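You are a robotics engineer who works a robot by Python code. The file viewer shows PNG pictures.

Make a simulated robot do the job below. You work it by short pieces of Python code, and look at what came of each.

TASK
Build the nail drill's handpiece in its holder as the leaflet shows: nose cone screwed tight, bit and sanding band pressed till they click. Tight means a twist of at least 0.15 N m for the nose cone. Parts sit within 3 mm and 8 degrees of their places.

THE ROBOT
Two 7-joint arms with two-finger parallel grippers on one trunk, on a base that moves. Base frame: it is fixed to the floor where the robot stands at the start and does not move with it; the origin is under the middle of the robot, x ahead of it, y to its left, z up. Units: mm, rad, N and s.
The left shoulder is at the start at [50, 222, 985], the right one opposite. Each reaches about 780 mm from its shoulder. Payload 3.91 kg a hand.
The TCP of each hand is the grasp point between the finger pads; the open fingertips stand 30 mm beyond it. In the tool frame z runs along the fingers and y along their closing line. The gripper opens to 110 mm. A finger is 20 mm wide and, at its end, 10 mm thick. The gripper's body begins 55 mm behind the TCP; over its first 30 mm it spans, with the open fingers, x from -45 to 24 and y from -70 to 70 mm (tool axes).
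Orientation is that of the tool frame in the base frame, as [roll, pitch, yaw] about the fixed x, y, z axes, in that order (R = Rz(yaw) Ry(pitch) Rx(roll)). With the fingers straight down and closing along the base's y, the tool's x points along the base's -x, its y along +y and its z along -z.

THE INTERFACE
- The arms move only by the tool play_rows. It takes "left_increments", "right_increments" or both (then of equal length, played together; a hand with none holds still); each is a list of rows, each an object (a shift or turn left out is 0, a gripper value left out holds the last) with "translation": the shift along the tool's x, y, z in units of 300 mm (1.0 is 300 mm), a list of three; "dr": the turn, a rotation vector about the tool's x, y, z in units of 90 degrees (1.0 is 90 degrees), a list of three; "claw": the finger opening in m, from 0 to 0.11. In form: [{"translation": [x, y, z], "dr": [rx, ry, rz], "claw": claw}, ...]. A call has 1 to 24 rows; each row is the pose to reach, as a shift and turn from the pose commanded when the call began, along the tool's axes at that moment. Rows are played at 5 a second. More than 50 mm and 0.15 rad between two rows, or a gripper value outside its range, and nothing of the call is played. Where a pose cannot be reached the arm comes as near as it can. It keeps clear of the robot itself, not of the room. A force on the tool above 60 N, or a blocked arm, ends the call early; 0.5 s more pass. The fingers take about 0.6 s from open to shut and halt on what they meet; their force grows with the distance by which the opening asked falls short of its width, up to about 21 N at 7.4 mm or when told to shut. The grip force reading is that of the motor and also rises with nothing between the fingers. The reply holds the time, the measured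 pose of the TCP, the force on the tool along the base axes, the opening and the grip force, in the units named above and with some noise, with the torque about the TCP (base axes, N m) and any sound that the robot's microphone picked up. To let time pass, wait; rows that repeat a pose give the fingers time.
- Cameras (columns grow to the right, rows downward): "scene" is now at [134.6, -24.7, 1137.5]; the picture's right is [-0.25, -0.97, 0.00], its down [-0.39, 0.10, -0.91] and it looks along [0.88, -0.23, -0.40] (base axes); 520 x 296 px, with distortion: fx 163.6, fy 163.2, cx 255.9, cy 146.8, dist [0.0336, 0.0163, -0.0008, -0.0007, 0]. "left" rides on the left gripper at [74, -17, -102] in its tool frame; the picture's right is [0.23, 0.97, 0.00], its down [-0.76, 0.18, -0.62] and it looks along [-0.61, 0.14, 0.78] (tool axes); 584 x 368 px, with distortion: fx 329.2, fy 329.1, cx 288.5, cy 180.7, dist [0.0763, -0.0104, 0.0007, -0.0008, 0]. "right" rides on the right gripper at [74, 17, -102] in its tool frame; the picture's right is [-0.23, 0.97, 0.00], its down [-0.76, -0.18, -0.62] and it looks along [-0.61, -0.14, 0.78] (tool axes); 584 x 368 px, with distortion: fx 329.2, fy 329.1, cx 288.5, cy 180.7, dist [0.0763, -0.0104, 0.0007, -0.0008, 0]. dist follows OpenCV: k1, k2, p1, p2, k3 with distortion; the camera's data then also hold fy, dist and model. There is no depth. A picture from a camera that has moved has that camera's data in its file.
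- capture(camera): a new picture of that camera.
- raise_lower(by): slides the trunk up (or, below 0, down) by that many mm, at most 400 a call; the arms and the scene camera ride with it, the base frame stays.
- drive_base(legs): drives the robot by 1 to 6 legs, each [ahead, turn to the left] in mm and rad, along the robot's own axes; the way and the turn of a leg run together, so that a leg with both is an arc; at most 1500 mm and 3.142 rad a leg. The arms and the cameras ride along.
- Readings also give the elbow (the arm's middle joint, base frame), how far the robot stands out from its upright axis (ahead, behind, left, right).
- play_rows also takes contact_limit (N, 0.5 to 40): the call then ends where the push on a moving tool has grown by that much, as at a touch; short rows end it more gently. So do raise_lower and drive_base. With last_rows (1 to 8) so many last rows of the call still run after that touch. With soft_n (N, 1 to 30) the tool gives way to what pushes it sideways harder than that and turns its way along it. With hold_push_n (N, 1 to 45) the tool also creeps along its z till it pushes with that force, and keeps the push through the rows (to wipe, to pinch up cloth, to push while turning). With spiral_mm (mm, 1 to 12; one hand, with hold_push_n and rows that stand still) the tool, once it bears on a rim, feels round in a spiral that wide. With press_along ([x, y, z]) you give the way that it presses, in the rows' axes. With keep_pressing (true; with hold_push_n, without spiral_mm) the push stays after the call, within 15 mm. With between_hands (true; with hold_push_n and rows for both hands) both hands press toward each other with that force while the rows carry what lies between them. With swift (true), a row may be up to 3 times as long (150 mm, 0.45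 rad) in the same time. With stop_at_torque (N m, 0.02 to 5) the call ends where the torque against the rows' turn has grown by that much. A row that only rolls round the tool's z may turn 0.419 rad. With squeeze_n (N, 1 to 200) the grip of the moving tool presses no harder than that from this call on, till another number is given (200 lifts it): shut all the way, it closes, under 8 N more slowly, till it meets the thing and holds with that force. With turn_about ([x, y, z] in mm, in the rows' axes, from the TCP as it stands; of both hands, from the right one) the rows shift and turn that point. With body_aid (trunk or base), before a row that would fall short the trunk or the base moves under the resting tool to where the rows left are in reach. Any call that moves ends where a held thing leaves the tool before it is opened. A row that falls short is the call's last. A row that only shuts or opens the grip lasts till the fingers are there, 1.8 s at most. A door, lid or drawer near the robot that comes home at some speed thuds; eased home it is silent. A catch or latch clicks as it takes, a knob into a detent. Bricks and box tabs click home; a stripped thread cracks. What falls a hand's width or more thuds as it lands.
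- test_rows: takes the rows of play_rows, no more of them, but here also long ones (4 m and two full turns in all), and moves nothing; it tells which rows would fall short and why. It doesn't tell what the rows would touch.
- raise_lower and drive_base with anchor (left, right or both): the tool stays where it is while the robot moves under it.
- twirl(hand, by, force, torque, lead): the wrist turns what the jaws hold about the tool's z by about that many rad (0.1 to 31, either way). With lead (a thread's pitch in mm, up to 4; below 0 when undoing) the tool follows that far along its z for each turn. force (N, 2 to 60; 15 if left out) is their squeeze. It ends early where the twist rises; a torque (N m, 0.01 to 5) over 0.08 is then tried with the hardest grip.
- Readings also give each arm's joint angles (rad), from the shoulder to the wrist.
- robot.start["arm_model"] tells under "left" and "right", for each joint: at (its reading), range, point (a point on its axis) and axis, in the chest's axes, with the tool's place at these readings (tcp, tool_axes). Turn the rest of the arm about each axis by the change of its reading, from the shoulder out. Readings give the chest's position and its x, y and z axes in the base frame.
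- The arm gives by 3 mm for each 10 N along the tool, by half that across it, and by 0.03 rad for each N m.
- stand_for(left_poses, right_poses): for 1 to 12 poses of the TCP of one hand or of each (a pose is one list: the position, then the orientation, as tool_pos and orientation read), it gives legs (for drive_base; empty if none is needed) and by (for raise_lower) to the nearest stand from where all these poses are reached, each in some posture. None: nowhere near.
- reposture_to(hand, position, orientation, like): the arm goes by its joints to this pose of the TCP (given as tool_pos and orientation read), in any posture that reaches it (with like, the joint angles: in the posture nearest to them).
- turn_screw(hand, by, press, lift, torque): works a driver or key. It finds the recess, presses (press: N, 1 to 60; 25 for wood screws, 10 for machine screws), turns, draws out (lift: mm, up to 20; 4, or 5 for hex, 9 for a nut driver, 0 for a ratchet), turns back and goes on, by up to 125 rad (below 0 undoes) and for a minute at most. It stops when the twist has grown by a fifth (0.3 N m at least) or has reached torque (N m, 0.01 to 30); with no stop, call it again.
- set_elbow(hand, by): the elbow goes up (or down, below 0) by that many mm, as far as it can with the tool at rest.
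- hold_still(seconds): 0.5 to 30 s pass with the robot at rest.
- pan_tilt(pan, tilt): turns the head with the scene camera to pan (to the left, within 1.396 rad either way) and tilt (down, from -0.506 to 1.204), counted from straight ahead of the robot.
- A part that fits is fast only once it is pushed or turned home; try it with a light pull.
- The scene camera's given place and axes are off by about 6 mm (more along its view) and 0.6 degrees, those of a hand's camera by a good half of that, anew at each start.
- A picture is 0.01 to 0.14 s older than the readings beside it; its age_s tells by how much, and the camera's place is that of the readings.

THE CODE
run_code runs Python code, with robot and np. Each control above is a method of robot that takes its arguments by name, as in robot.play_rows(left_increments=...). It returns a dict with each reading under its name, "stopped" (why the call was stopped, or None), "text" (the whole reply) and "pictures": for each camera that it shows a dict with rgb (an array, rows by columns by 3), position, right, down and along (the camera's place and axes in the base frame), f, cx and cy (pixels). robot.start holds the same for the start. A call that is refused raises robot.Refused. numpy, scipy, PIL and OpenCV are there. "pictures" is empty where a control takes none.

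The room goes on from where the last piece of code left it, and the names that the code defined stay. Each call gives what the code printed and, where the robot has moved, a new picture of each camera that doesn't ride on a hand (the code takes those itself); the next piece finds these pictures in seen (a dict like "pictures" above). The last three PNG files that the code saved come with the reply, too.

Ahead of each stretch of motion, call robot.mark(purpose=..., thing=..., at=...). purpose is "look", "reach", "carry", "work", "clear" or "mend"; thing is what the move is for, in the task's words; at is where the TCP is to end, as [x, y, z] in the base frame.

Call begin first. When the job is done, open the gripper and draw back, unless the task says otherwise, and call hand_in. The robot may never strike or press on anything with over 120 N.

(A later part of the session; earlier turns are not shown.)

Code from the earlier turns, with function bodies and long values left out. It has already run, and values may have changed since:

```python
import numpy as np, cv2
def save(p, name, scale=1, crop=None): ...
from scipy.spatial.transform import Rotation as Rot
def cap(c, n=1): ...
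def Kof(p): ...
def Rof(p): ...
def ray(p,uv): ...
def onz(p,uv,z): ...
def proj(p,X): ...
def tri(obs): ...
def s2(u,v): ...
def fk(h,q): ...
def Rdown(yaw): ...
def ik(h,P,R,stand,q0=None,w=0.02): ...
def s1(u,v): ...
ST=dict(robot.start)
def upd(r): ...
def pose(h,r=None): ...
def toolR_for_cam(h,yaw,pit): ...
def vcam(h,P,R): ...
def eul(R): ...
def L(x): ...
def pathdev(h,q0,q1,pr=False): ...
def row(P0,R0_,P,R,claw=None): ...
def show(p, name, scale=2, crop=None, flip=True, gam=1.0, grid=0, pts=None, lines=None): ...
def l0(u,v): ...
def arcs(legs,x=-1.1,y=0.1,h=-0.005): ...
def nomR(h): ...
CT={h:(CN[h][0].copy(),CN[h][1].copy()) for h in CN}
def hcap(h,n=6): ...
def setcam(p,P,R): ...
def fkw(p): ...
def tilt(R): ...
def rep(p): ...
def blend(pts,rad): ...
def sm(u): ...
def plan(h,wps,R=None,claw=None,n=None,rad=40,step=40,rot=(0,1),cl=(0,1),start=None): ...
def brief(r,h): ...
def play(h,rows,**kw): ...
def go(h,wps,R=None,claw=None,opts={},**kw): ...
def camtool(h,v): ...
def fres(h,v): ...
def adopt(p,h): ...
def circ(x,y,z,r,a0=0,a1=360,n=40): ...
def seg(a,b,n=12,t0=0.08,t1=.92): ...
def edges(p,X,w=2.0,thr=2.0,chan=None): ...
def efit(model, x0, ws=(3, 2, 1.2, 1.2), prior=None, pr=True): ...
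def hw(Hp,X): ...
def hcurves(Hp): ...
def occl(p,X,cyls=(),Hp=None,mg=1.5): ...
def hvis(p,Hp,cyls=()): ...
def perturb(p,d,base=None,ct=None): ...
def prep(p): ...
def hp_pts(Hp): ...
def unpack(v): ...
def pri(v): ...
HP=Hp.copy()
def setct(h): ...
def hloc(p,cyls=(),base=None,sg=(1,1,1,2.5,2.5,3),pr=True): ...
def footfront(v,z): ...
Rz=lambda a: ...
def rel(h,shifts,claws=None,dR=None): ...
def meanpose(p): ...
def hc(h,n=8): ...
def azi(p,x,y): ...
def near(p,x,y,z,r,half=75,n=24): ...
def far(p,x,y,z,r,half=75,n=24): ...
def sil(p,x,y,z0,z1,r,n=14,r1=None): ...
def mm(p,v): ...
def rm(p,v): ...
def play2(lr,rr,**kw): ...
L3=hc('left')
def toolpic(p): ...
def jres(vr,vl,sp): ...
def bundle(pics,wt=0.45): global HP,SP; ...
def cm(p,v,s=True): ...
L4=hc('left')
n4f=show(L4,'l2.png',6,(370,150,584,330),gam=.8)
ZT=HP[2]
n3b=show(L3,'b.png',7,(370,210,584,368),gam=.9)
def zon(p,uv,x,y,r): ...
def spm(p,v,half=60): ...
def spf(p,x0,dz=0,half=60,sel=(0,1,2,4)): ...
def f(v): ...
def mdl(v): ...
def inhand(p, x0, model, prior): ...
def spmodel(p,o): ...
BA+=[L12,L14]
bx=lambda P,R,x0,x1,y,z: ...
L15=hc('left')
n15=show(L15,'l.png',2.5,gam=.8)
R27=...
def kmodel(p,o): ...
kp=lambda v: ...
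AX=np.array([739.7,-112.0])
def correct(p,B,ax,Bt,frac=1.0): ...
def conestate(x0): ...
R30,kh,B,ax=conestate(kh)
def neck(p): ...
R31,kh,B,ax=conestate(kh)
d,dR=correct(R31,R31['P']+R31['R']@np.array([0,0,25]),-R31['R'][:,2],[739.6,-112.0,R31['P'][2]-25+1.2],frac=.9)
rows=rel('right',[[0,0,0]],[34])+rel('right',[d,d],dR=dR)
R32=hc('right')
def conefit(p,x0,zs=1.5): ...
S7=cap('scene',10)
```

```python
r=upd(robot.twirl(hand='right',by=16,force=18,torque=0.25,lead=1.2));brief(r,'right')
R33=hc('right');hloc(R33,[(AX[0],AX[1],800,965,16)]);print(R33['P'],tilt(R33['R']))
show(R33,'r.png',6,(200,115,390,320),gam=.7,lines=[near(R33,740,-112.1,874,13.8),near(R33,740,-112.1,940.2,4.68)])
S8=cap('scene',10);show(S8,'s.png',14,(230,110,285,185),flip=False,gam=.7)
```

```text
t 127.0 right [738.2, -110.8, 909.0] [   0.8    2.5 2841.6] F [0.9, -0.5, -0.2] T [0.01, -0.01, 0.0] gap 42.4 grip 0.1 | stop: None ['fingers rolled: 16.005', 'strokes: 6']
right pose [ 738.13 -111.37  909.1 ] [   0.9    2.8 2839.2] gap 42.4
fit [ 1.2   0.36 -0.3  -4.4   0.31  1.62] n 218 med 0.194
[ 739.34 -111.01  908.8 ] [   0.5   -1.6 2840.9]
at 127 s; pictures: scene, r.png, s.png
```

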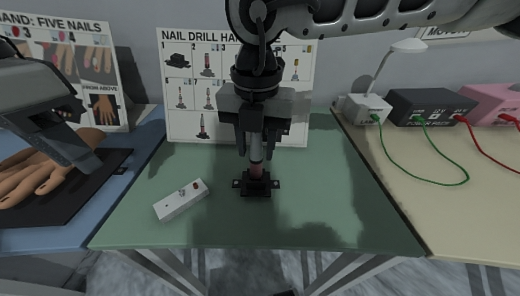

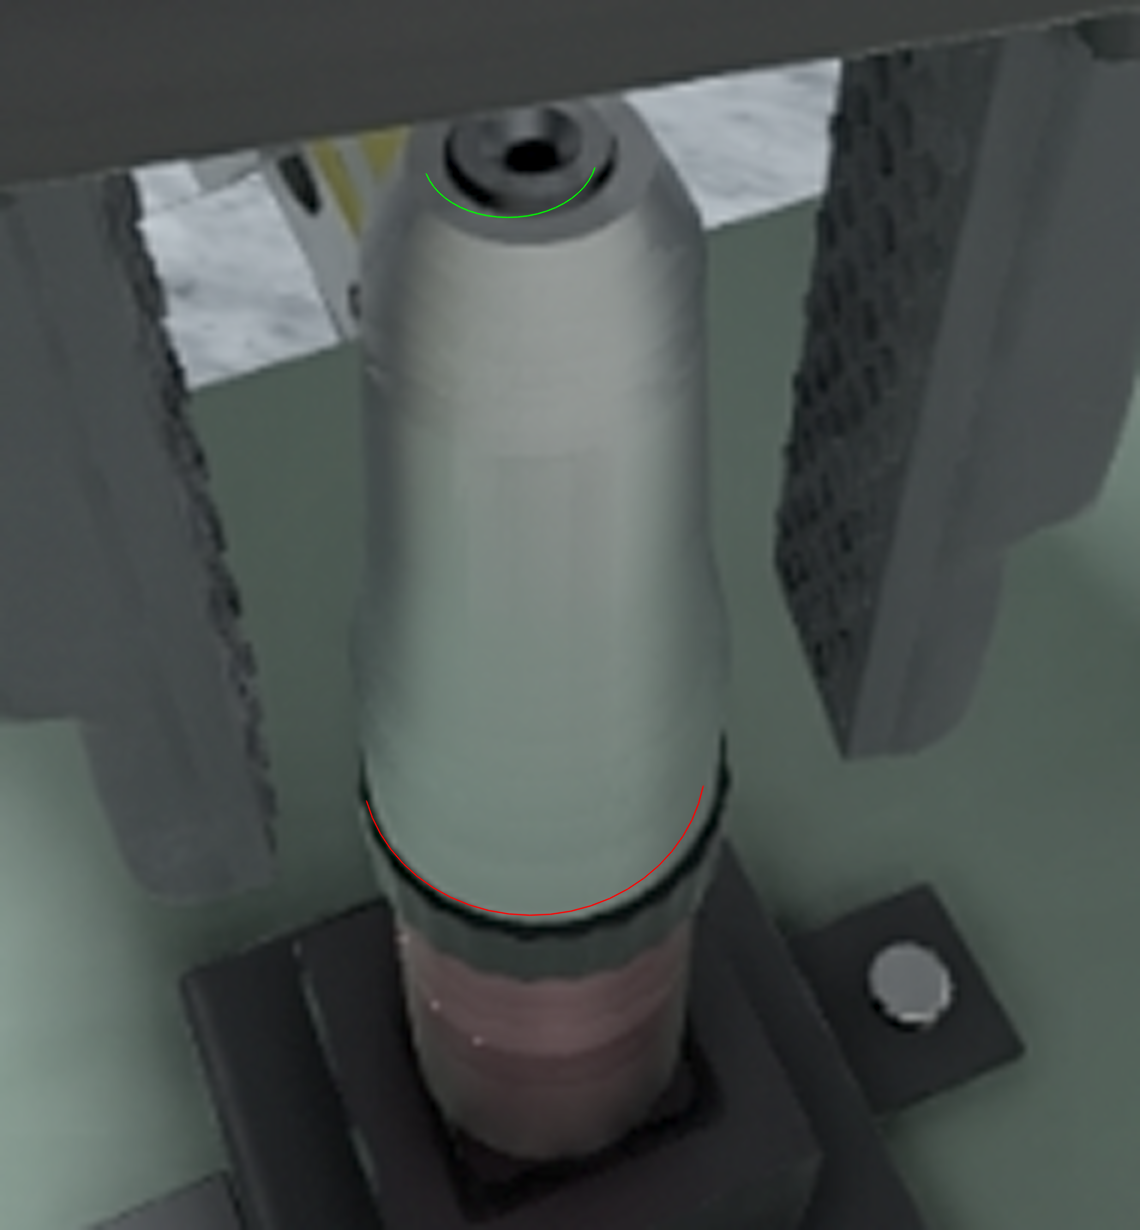

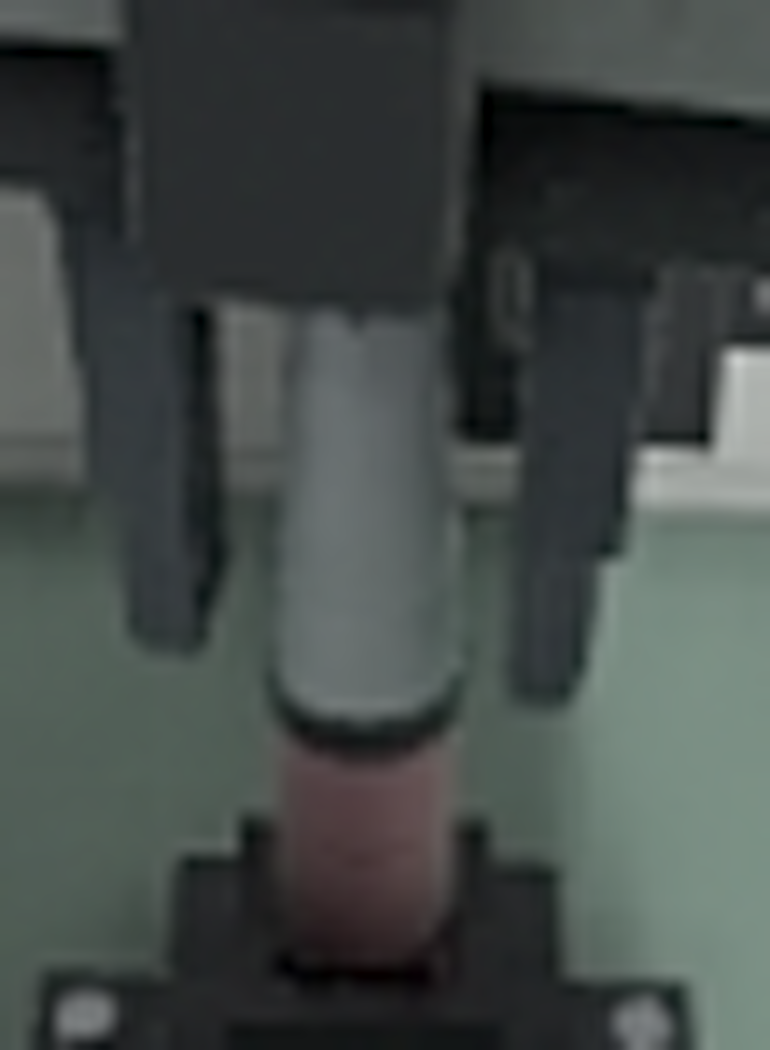

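```python
print(ST['right_joint angles'])
r=upd(robot.twirl(hand='right',by=8,force=18,torque=0.25,lead=1.0));brief(r,'right');print(ST['right_joint angles'])
R34=hc('right');hloc(R34,[(AX[0],AX[1],800,965,16)]);print(R34['P'],tilt(R34['R']))
show(R34,'r.png',6,(200,115,390,320),gam=.7,lines=[near(R34,740,-112.1,874,13.8),near(R34,740,-112.1,940.2,4.68)])
S8=cap('scene',10);show(S8,'s.png',14,(230,110,285,185),flip=False,gam=.7)
```

```text
[2.053, 0.487, -1.719, 1.927, -1.145, 1.504, 1.782]
t 147.9 right [739.3, -111.5, 907.2] [    5.9    -5.7 -2718.6] F [0.1, 0.1, 0.0] T [0.02, -0.01, -0.02] gap 43.0 grip 0.1 | stop: the twist at the wrist rose to the torque asked for ['fingers rolled: 3.386', 'strokes: 5', 'stopped: the twist at the wrist rose to the torque asked for']
[2.068, 0.48, -1.74, 1.925, -1.14, 1.492, 1.052]
right pose [ 739.09 -111.26  907.55] [    5.7    -4.9 -2719.2] gap 43.0
fit [ 0.66 -0.72  0.32  3.02 -0.49 -0.71] n 199 med 0.197
[ 739.75 -111.98  907.87] [    6.2    -1.9 -2719.9]
at 148 s; pictures: scene, r.png, s.png
```

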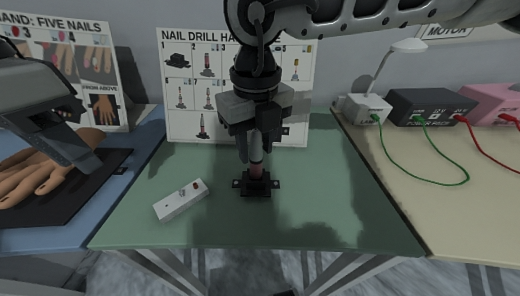

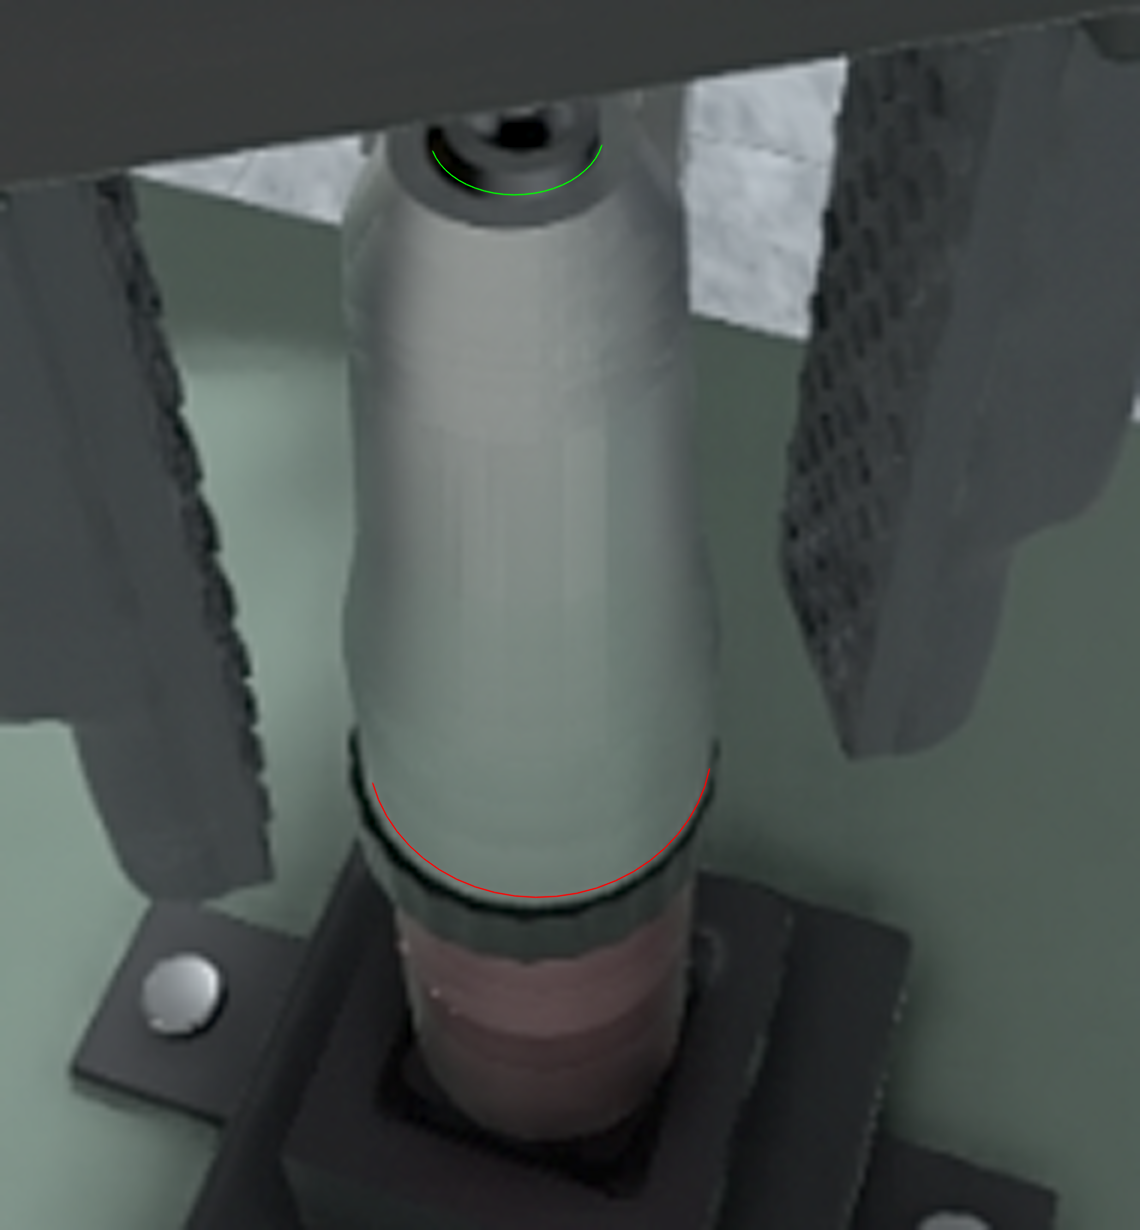

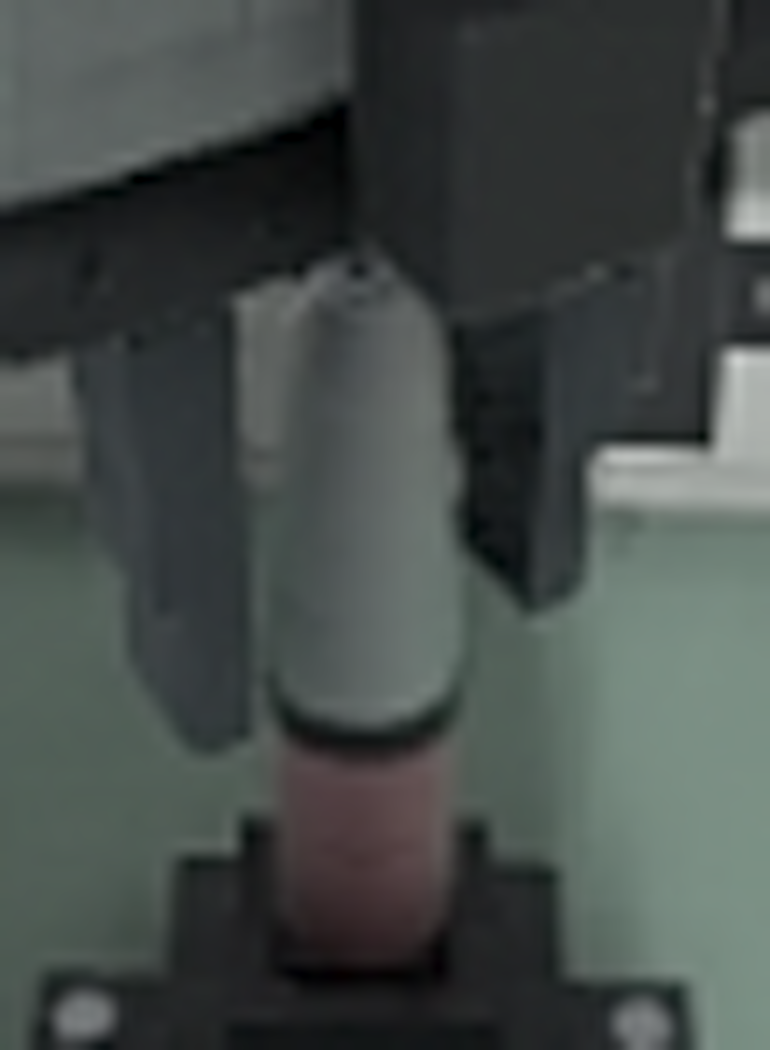

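```python
BA+=[R27,R32,R33,R34];bundle(BA);ZT=HP[2]
setcam(L15,*meanpose(L15))
n15z=show(L15,'l.png',12,(370,225,460,320),gam=1)
bt,e=tri([(L3,n3b(1025,342)),(L15,n15(1024,668))]);print('bit top',bt,e)
bd,e=tri([(L3,n3b(1300,262)),(L15,n15(1064,617))]);print('band top',bd,e)
Rs=toolR_for_cam('right',np.radians(88),np.radians(17));Ps=np.array([730,-372,1045])-Rs@CT['right'][0]
st=(*ST['chest position'][:2],0.0855,ST['chest position'][2])
print(Ps,ik('right',Ps,Rs,st,np.r_[ST['right_joint angles'][:6],2.3]))
n=24
rr=plan('right',[R34['P']+[0,0,88],Ps],Rs,claw=70,n=n,start=(R34['P'],R34['R']),rad=15,rot=(.12,1),cl=(.3,.8))
print(Rot.from_matrix(R34['R'].T@Rs).as_rotvec())
print(robot.test_rows(right_increments=rr)['text'])
```

```text
{'cx': 739.54, 'cy': -112.12, 'z0': 780.54, 'yaw': -128.17, 'a': 34.46, 'tp': 7.72, 'b': 56.85, 'tw': 11.94, 'tt': 1.26, 's': 47.09, 'rs': 4.73, 'hs': 4.7, 'c': 21.04, 'ht': 33.13}
sd [0.19 0.14 0.51 0.84] [0.29 0.12 0.28 0.57 1.45 0.8 ] [0.28 0.15 0.28 0.77 1.52 0.88]
{'right': array([ 3.5 , -2.47, -4.7 , -5.32,  7.7 , -3.97,  0.84,  9.57]), 'left': array([ 0.9 , -2.62, -2.76, -6.19, -4.91, -8.68,  0.82,  9.55])} [ 23.52  25.03  45.65 -64.11]
[[ 0.09 -0.01  0.   -0.14  0.31  0.33]
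 [-0.1   0.19 -0.03  0.55  0.09 -0.19]
 [ 0.27  0.09  0.38  0.16 -0.53  0.39]
 [ 0.04 -0.35 -0.11 -0.25  0.11 -0.01]
 [-0.17 -0.04  0.11 -0.29  0.33 -0.44]
 [-0.35 -0.02 -0.26 -0.03  0.27 -0.14]
 [-0.21  0.   -0.28 -0.02  0.04 -0.36]
 [-0.3  -0.17  0.3  -0.33  0.12  0.36]
 [-0.27 -0.29  0.32 -0.54  0.4  -0.28]
 [-0.64  0.05 -0.06 -0.26  0.85 -0.02]
 [-0.23 -0.35 -0.07 -0.13  0.14 -0.35]
 [ 0.16  0.42  0.18 -0.44 -0.16  0.44]
 [ 0.34  0.41  0.08 -0.72 -0.62  0.29]
 [ 0.02  0.21 -0.31  0.31 -0.01 -0.22]
 [ 0.43  0.28 -0.33  0.78 -0.65 -0.51]
 [-0.11 -0.4  -0.01 -1.1   0.18  1.03]
 [ 0.79  0.34 -0.03  0.31 -1.06 -0.39]
 [ 0.4   0.05 -0.2  -0.84 -0.1   0.39]
 [-0.06 -0.41  0.33  0.11  0.06 -0.14]]
jres [ 0.1  -1.06 -0.12 -2.66 -0.18 -0.04 -0.32 -0.18  1.89  1.62  0.54 -0.12 -0.07  0.87  0.65 -0.5   1.66 -0.33 -1.23  0.15 -0.03  0.72  0.06 -0.05
 -0.02  2.5   1.17 -0.82 -1.57 -1.06  1.54 -0.79  1.68 -0.27 -0.69 -1.25 -0.39 -0.35 -0.06  0.26 -0.29 -0.27  0.99 -0.17  0.73  1.15  0.49 -0.01
  0.3  -0.87 -0.92 -1.24 -0.98 -1.74  0.2   0.36 -0.85  0.72  0.62 -0.38  0.03 -0.52 -0.48  0.05  0.15 -0.12 -0.41  0.12  0.22  0.2  -0.47 -0.11]
bit top [713.31  45.99 822.84] [np.float64(0.056734317963011725), np.float64(0.05673431796304519)]
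band top [731.81  20.52 812.03] [np.float64(0.1702210253502401), np.float64(0.1702210253502222)]
[ 731.91 -246.51 1002.87] (array([ 2.16,  1.24, -1.61,  2.04, -0.83,  1.41,  2.38]), np.float64(0.00017445473206444318))
[ 0.63 -0.31  1.74]
every row is in reach
at 148 s; pictures: scene, l.png
```

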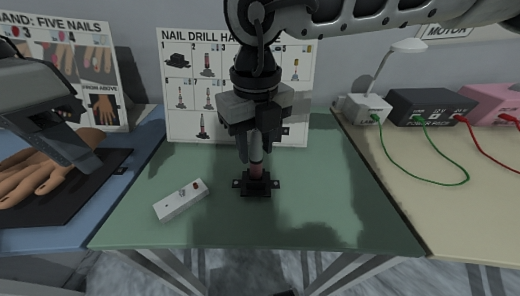

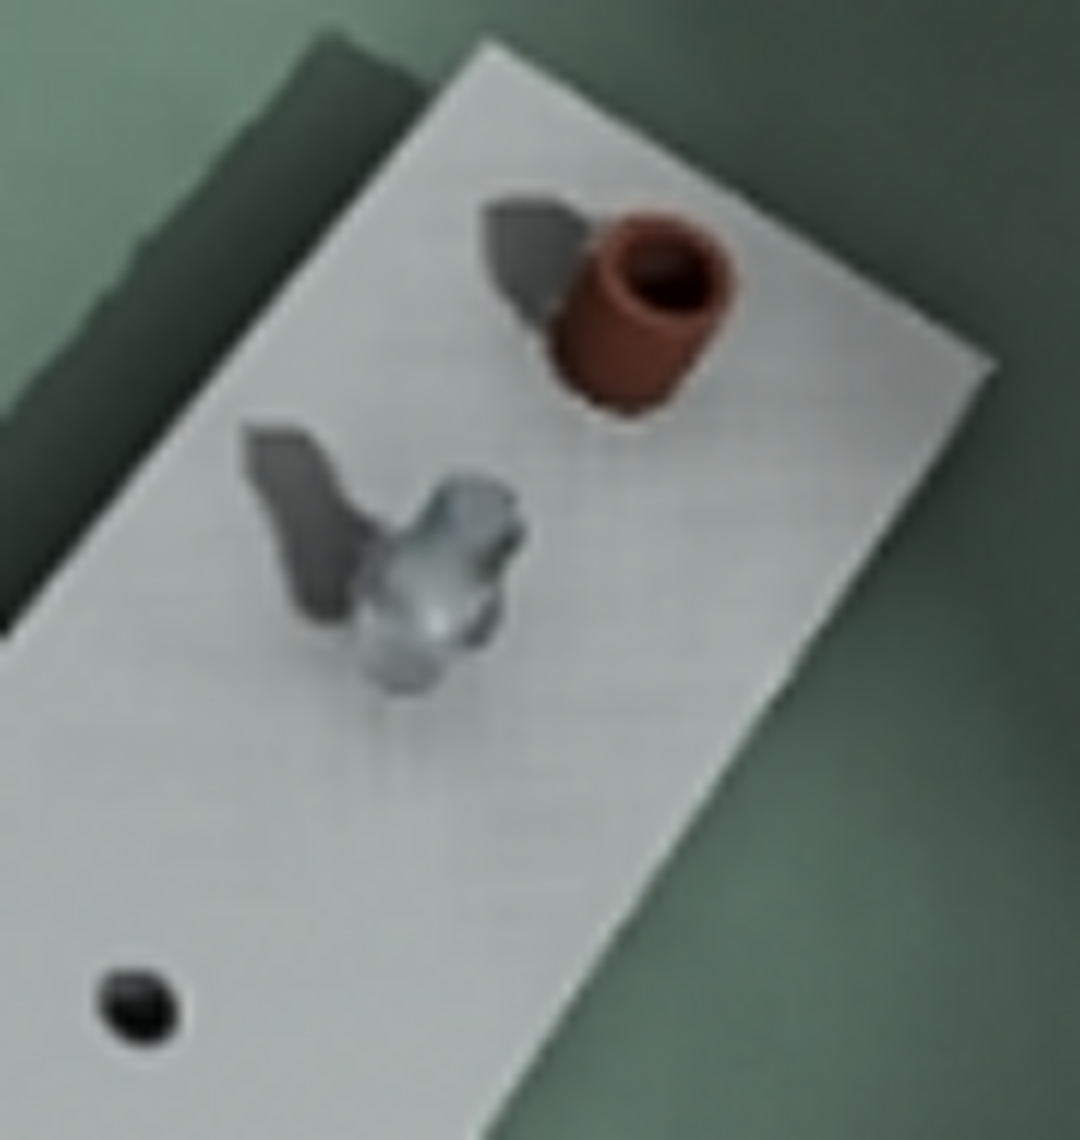

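```python
rr=plan('right',[R34['P']+[0,0,88],Ps],Rs,claw=70,n=n,start=(R34['P'],R34['R']),rad=15,rot=(.18,1),cl=(.3,.8))
lr=plan('left',[[bt[0],bt[1],915],[bt[0],bt[1],872]],Rdown(-.45),claw=22,n=n,start=(L15['P'],L15['R']),rad=35)
robot.mark(purpose='reach',thing='bit',at=[713.3,46,841])
play2(lr,rr)
R35=hc('right');L16=hc('left')
m35=show(R35,'r.png',2.5,gam=.7,lines=[circ(739.5,-112.1,941,6.8),circ(739.5,-112.1,874.5,14.6)]);n16=show(L16,'l.png',9,(220,185,370,315),gam=1)
```

```text
t 153.0 left [713.8, 45.8, 871.6] [   2.     1.9 -452.6] F [0.2, -0.2, -0.7] T [-0.03, -0.04, -0.01] gap 20.9 grip 0.1 | stop: None ["left joints allow a turn about the tool's z of: [0.698, -5.76]", "right joints allow a turn about the tool's z of: [0.698, -5.411]"]
t 153.0 right [730.8, -248.4, 1001.7] [  19.7  577.5 1717.5] F [0.7, -0.2, -0.5] T [-0.04, -0.03, 0.0] gap 70.0 grip 0.1 | stop: None ["left joints allow a turn about the tool's z of: [0.698, -5.76]", "right joints allow a turn about the tool's z of: [0.698, -5.411]"]
right pose [ 731.23 -247.16 1002.06] [  21.   576.9 1715.6] gap 70.0
left pose [713.11  45.03 871.76] [   1.9    2.3 -449.9] gap 20.9
at 153 s; pictures: scene, r.png, l.png
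```

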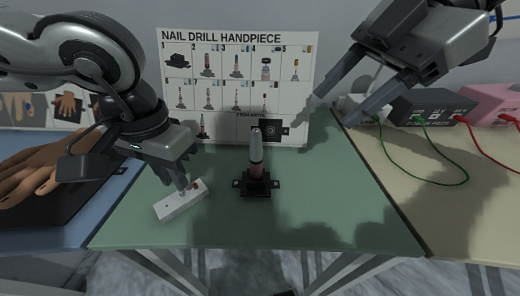

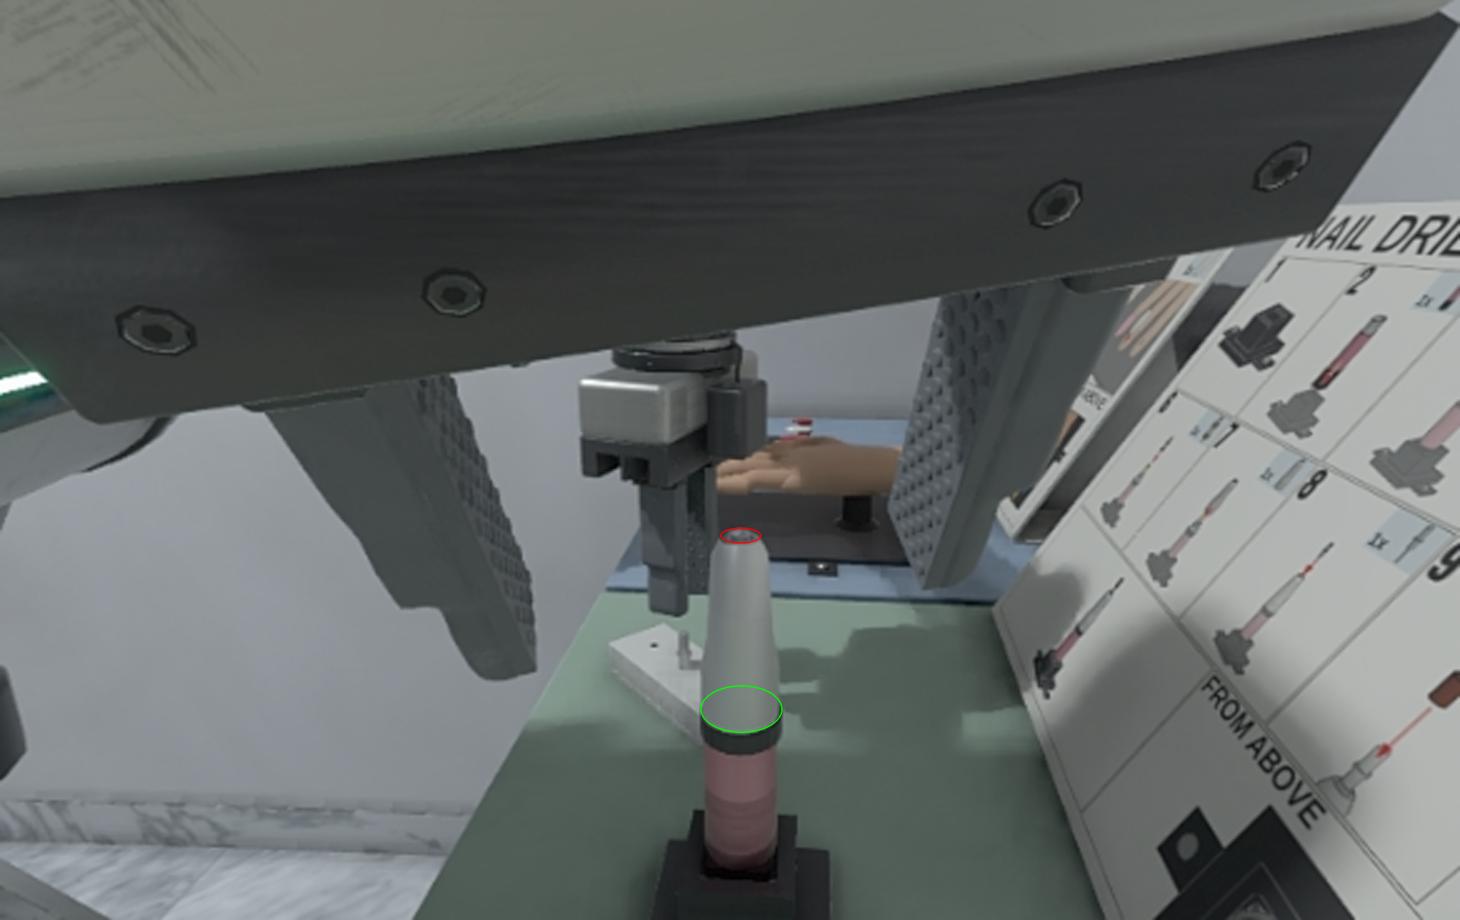

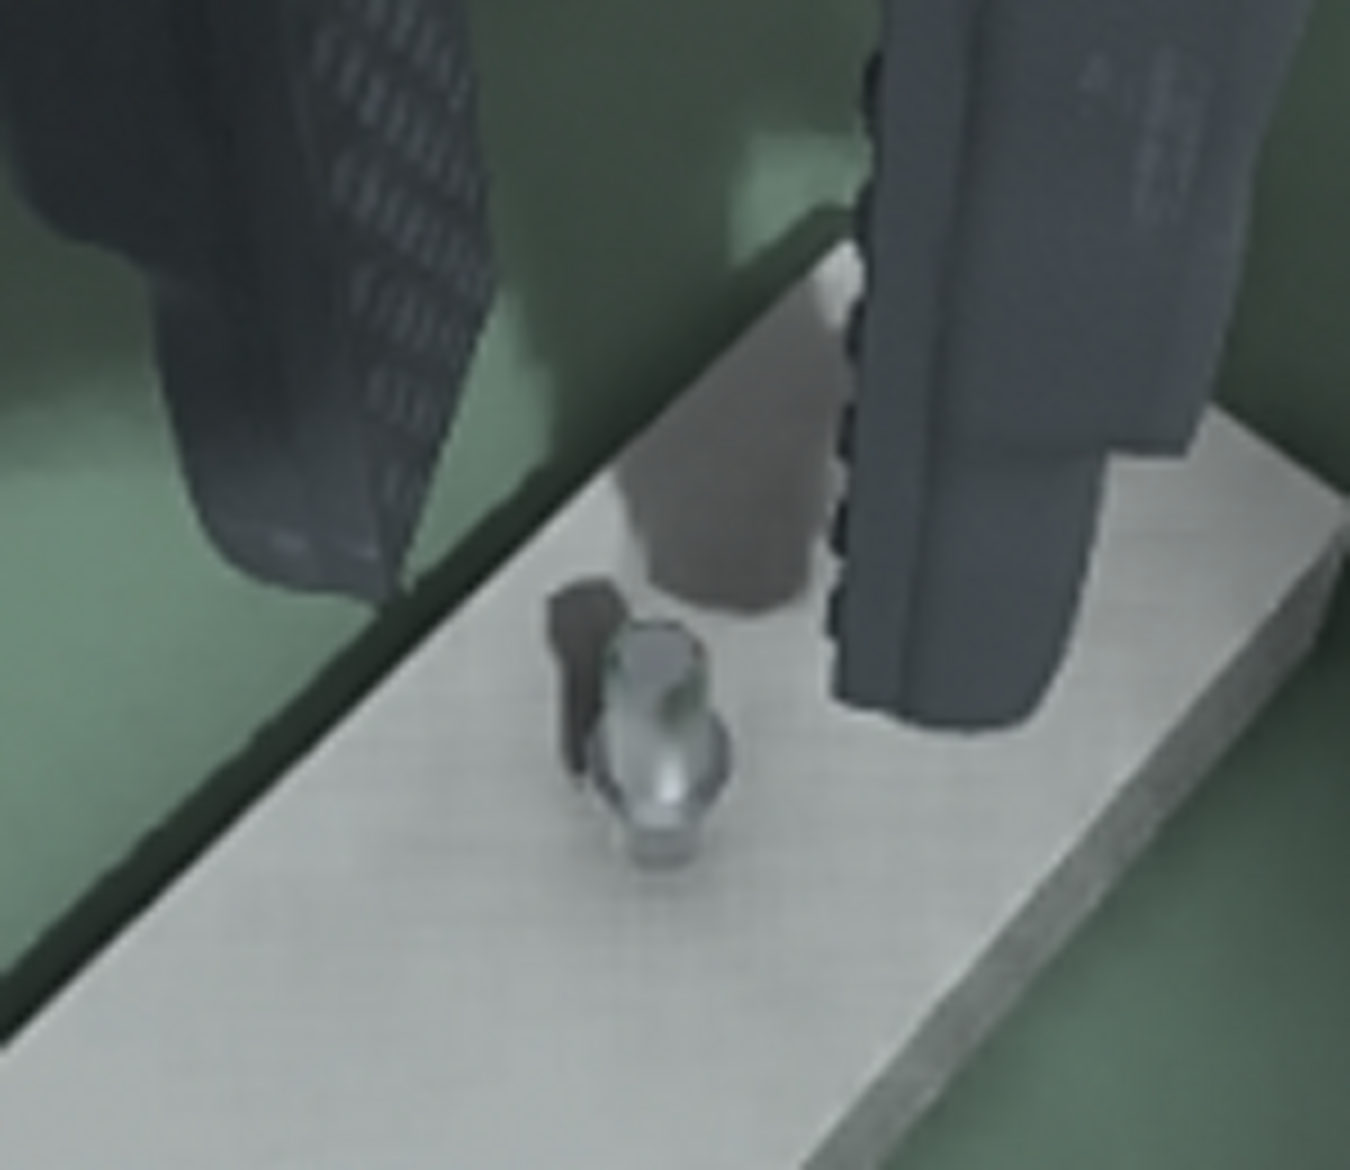

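```python
for p in (L3,L4): setcam(p,p['P']+[-.1,0,.2],p['R'])
bt,e=tri([(L3,n3b(1025,342)),(L15,n15z(481,506)),(L16,n16(656,660))]);print('bit top',bt,e)
fl,e=tri([(L3,n3b(934,425)),(L4,n4f(1155,468)),(L16,n16(660,762))]);print('flange',fl,e)
def side(p,x,y,z,r,a0,a1,n=10): a=azi(p,x,y);return [circ(x,y,z,r,a+a0,a+a1,n),circ(x,y,z,r,a-a1,a-a0,n)]
fv=efit(lambda v:[(p,c) for p in (L3,L4,L16) for c in side(p,*v,40,120)],[*fl,4.6],ws=(1.5,1.2))
dv=efit(lambda v:[(p,c) for p in (L3,L4,L16) for c in sil(p,v[0],v[1],fv[2]+5,bt[2]-1.5,v[2],8)],[*fl[:2],3.1],ws=(1.5,1.2))
show(L4,'a.png',12,(520,190,584,260),lines=[circ(*fv),circ(dv[0],dv[1],bt[2],dv[2]),circ(dv[0],dv[1],799,3)])
show(L16,'l.png',14,(270,240,320,295),lines=[circ(*fv),circ(dv[0],dv[1],bt[2],dv[2]),circ(dv[0],dv[1],799,3)])
show(R35,'r.png',14,(245,195,325,285),gam=.8)
```

```text
bit top [713.76  45.23 821.78] [np.float64(0.20356996658227108), np.float64(0.07598543023391457), np.float64(0.27359651352907705)]
flange [713.48  45.28 809.37] [np.float64(0.29133379098410217), np.float64(0.1593858139540617), np.float64(0.39725599015761026)]
fit [714.05  45.11 808.96   4.42] n 55 med 0.154
fit [713.96  45.17   3.01] n 40 med 0.094
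at 153 s; pictures: a.png, l.png, r.png
```

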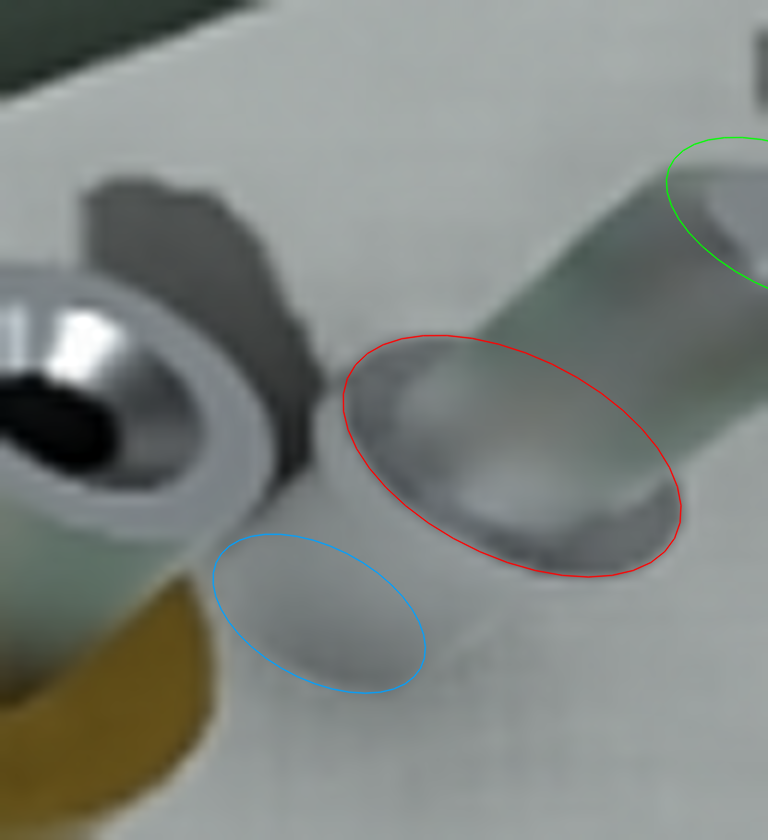

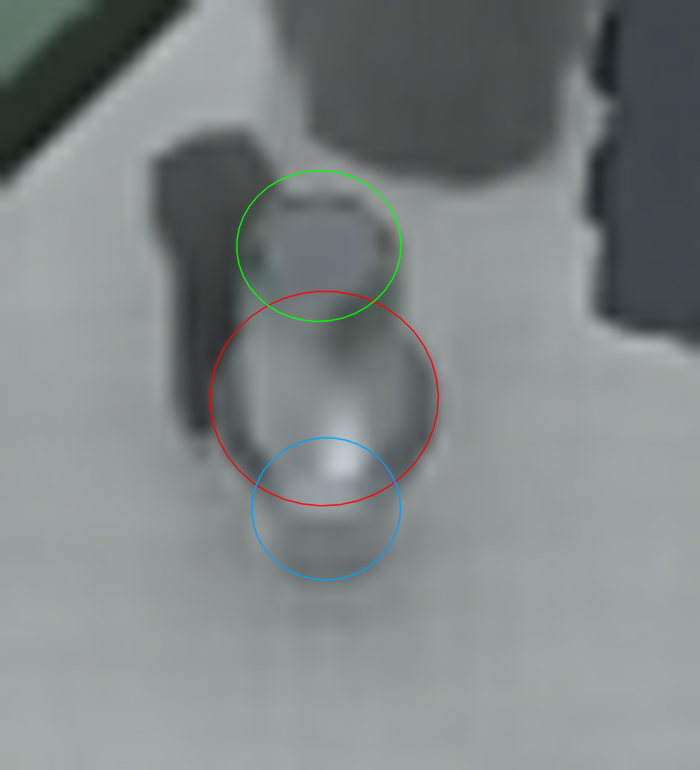

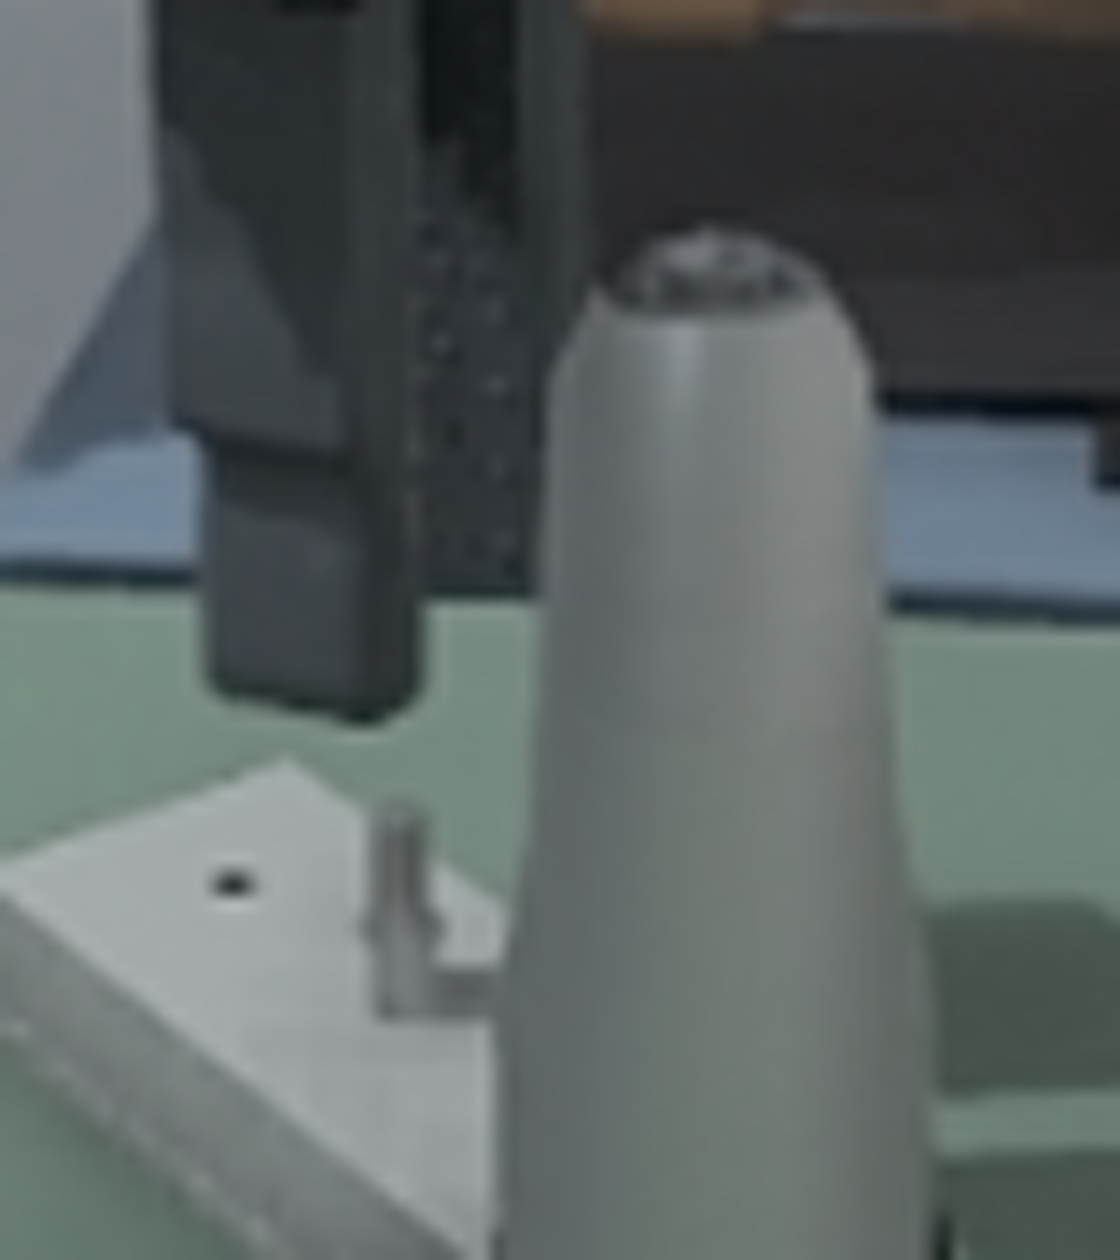

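```python
bx_=np.array([713.95,45.15])
go('left',[[*bx_,858],[*bx_,840.2]],Rdown(-.45),claw=17,start=(L16['P'],L16['R']),step=12)
L17=hc('left');rep(L17)
f17=efit(lambda v:[(L17,c) for c in side(L17,*v,809,4.42,30,120)],bx_,ws=(3,1.5,1.2))
print('flange in tool',(np.r_[f17,809]-L17['P'])@L17['R'])
n17=show(L17,'l.png',10,(235,185,355,290),gam=.9,lines=[circ(*f17,809,4.42),circ(*f17,821.8,2.2),circ(*f17,799,3)])
R36=hc('right');show(R36,'r.png',14,(245,215,325,285),gam=.8)
```

```text
t 154.1 left [715.5, 44.9, 840.8] [   2.9   -5.4 -450.6] F [-0.4, -1.0, 0.8] T [0.0, 0.0, 0.01] gap 18.0 grip 0.0 | stop: None ["left joints allow a turn about the tool's z of: [0.698, -5.76]"]
left pose [714.6   45.88 841.03] [   1.2   -5.3 -448.3] gap 18.0
left cam [714.6   45.88 841.03] [   1.2   -5.3 -448.3] read [715.5  44.9 840.8] [   2.9   -5.4 -450.6] fk [714.93  46.42 840.55] [  -0.2   -5.6 -448.5] gap 18.0
fit [712.9   45.92] n 18 med 0.201
flange in tool [ 1.66 -0.57 32.03]
right pose [ 731.45 -246.36 1001.86] [  20.5  576.  1716.1] gap 70.0
at 154 s; pictures: scene, l.png, r.png
```

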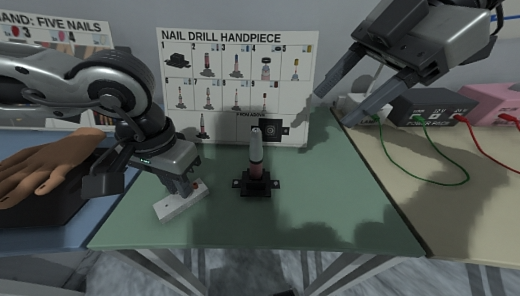

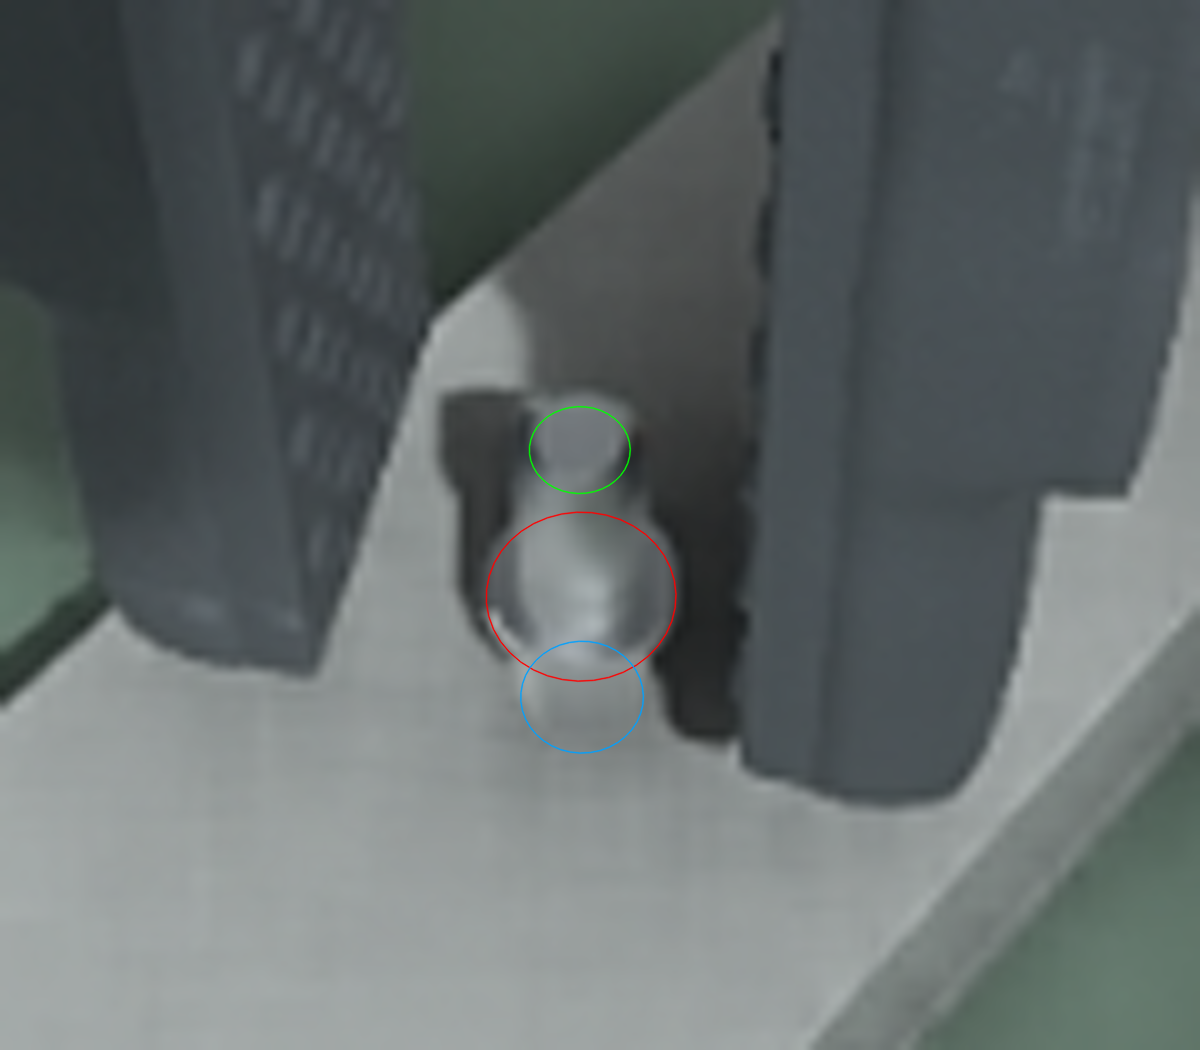

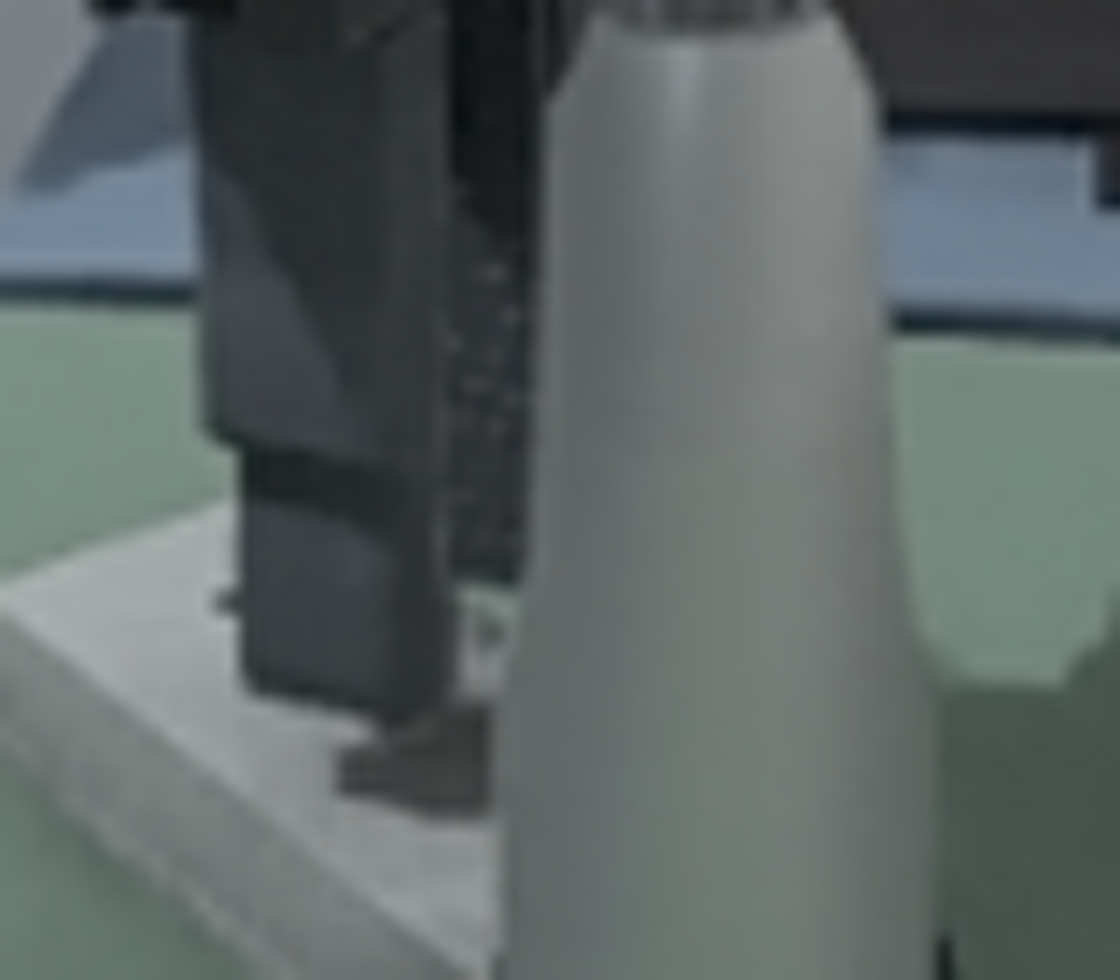

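```python
d=L17['R']@np.array([0.8,-0.6,0.6])
play('left',rel('left',[d,d],[14.5,0]))
L18=hc('left');show(L18,'a.png',10,(235,185,355,290),gam=.7)
AX=np.array([739.5,-112.0]);ZS=941.6
if 3.5<ST['left_finger_gap']<7:
    Rt=Rdown(-.45);Pt=np.r_[AX,ZS+26]-Rt@np.array([.5,0,41.3])
    robot.mark(purpose='carry',thing='bit',at=L(Pt-[0,0,26]))
    rows=plan('left',[L18['P']+[0,0,110],[731,-75,Pt[2]+18],Pt+[0,0,18],Pt],Rt,start=(L18['P'],L18['R']),rad=60,step=26)
    print(robot.test_rows(left_increments=rows)['text']);play('left',rows)
    L19=hc('left');ln=hloc(L19,[(AX[0],AX[1],800,945,16)]);print(L19['P'],tilt(L19['R']))
    n19=show(L19,'l.png',9,(235,185,355,315),gam=.6,lines=[circ(*AX,ZS,4.27)])
    R37=hc('right',12);m37=show(R37,'r.png',12,(255,145,340,235),gam=.7)
```

```text
t 154.8 left [715.2, 44.9, 840.2] [   2.9   -5.4 -450.6] F [0.3, -0.7, 1.1] T [0.01, -0.04, -0.01] gap 5.1 grip 21.3 | stop: None ["left joints allow a turn about the tool's z of: [0.698, -5.76]"]
left pose [714.01  45.73 840.23] [   2.3   -4.4 -449.1] gap 5.1
every row is in reach
t 158.5 left [738.8, -112.1, 1008.4] [  -3.9    1.2 -449.6] F [-0.7, 0.1, 0.0] T [-0.01, 0.0, 0.01] gap 5.1 grip 20.8 | stop: None ["left joints allow a turn about the tool's z of: [0.873, -4.538]"]
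left pose [ 738.5  -111.81 1008.3 ] [  -3.7    0.2 -449.3] gap 5.1
fit [-0.15 -0.17 -0.79 -0.46 -0.39 -0.02] n 203 med 0.106
[ 738.36 -111.97 1007.51] [  -3.3   -0.2 -449.3]
right pose [ 731.34 -246.33 1002.11] [  21.   576.5 1716.4] gap 70.0
at 159 s; pictures: scene, a.png, l.png, r.png
```

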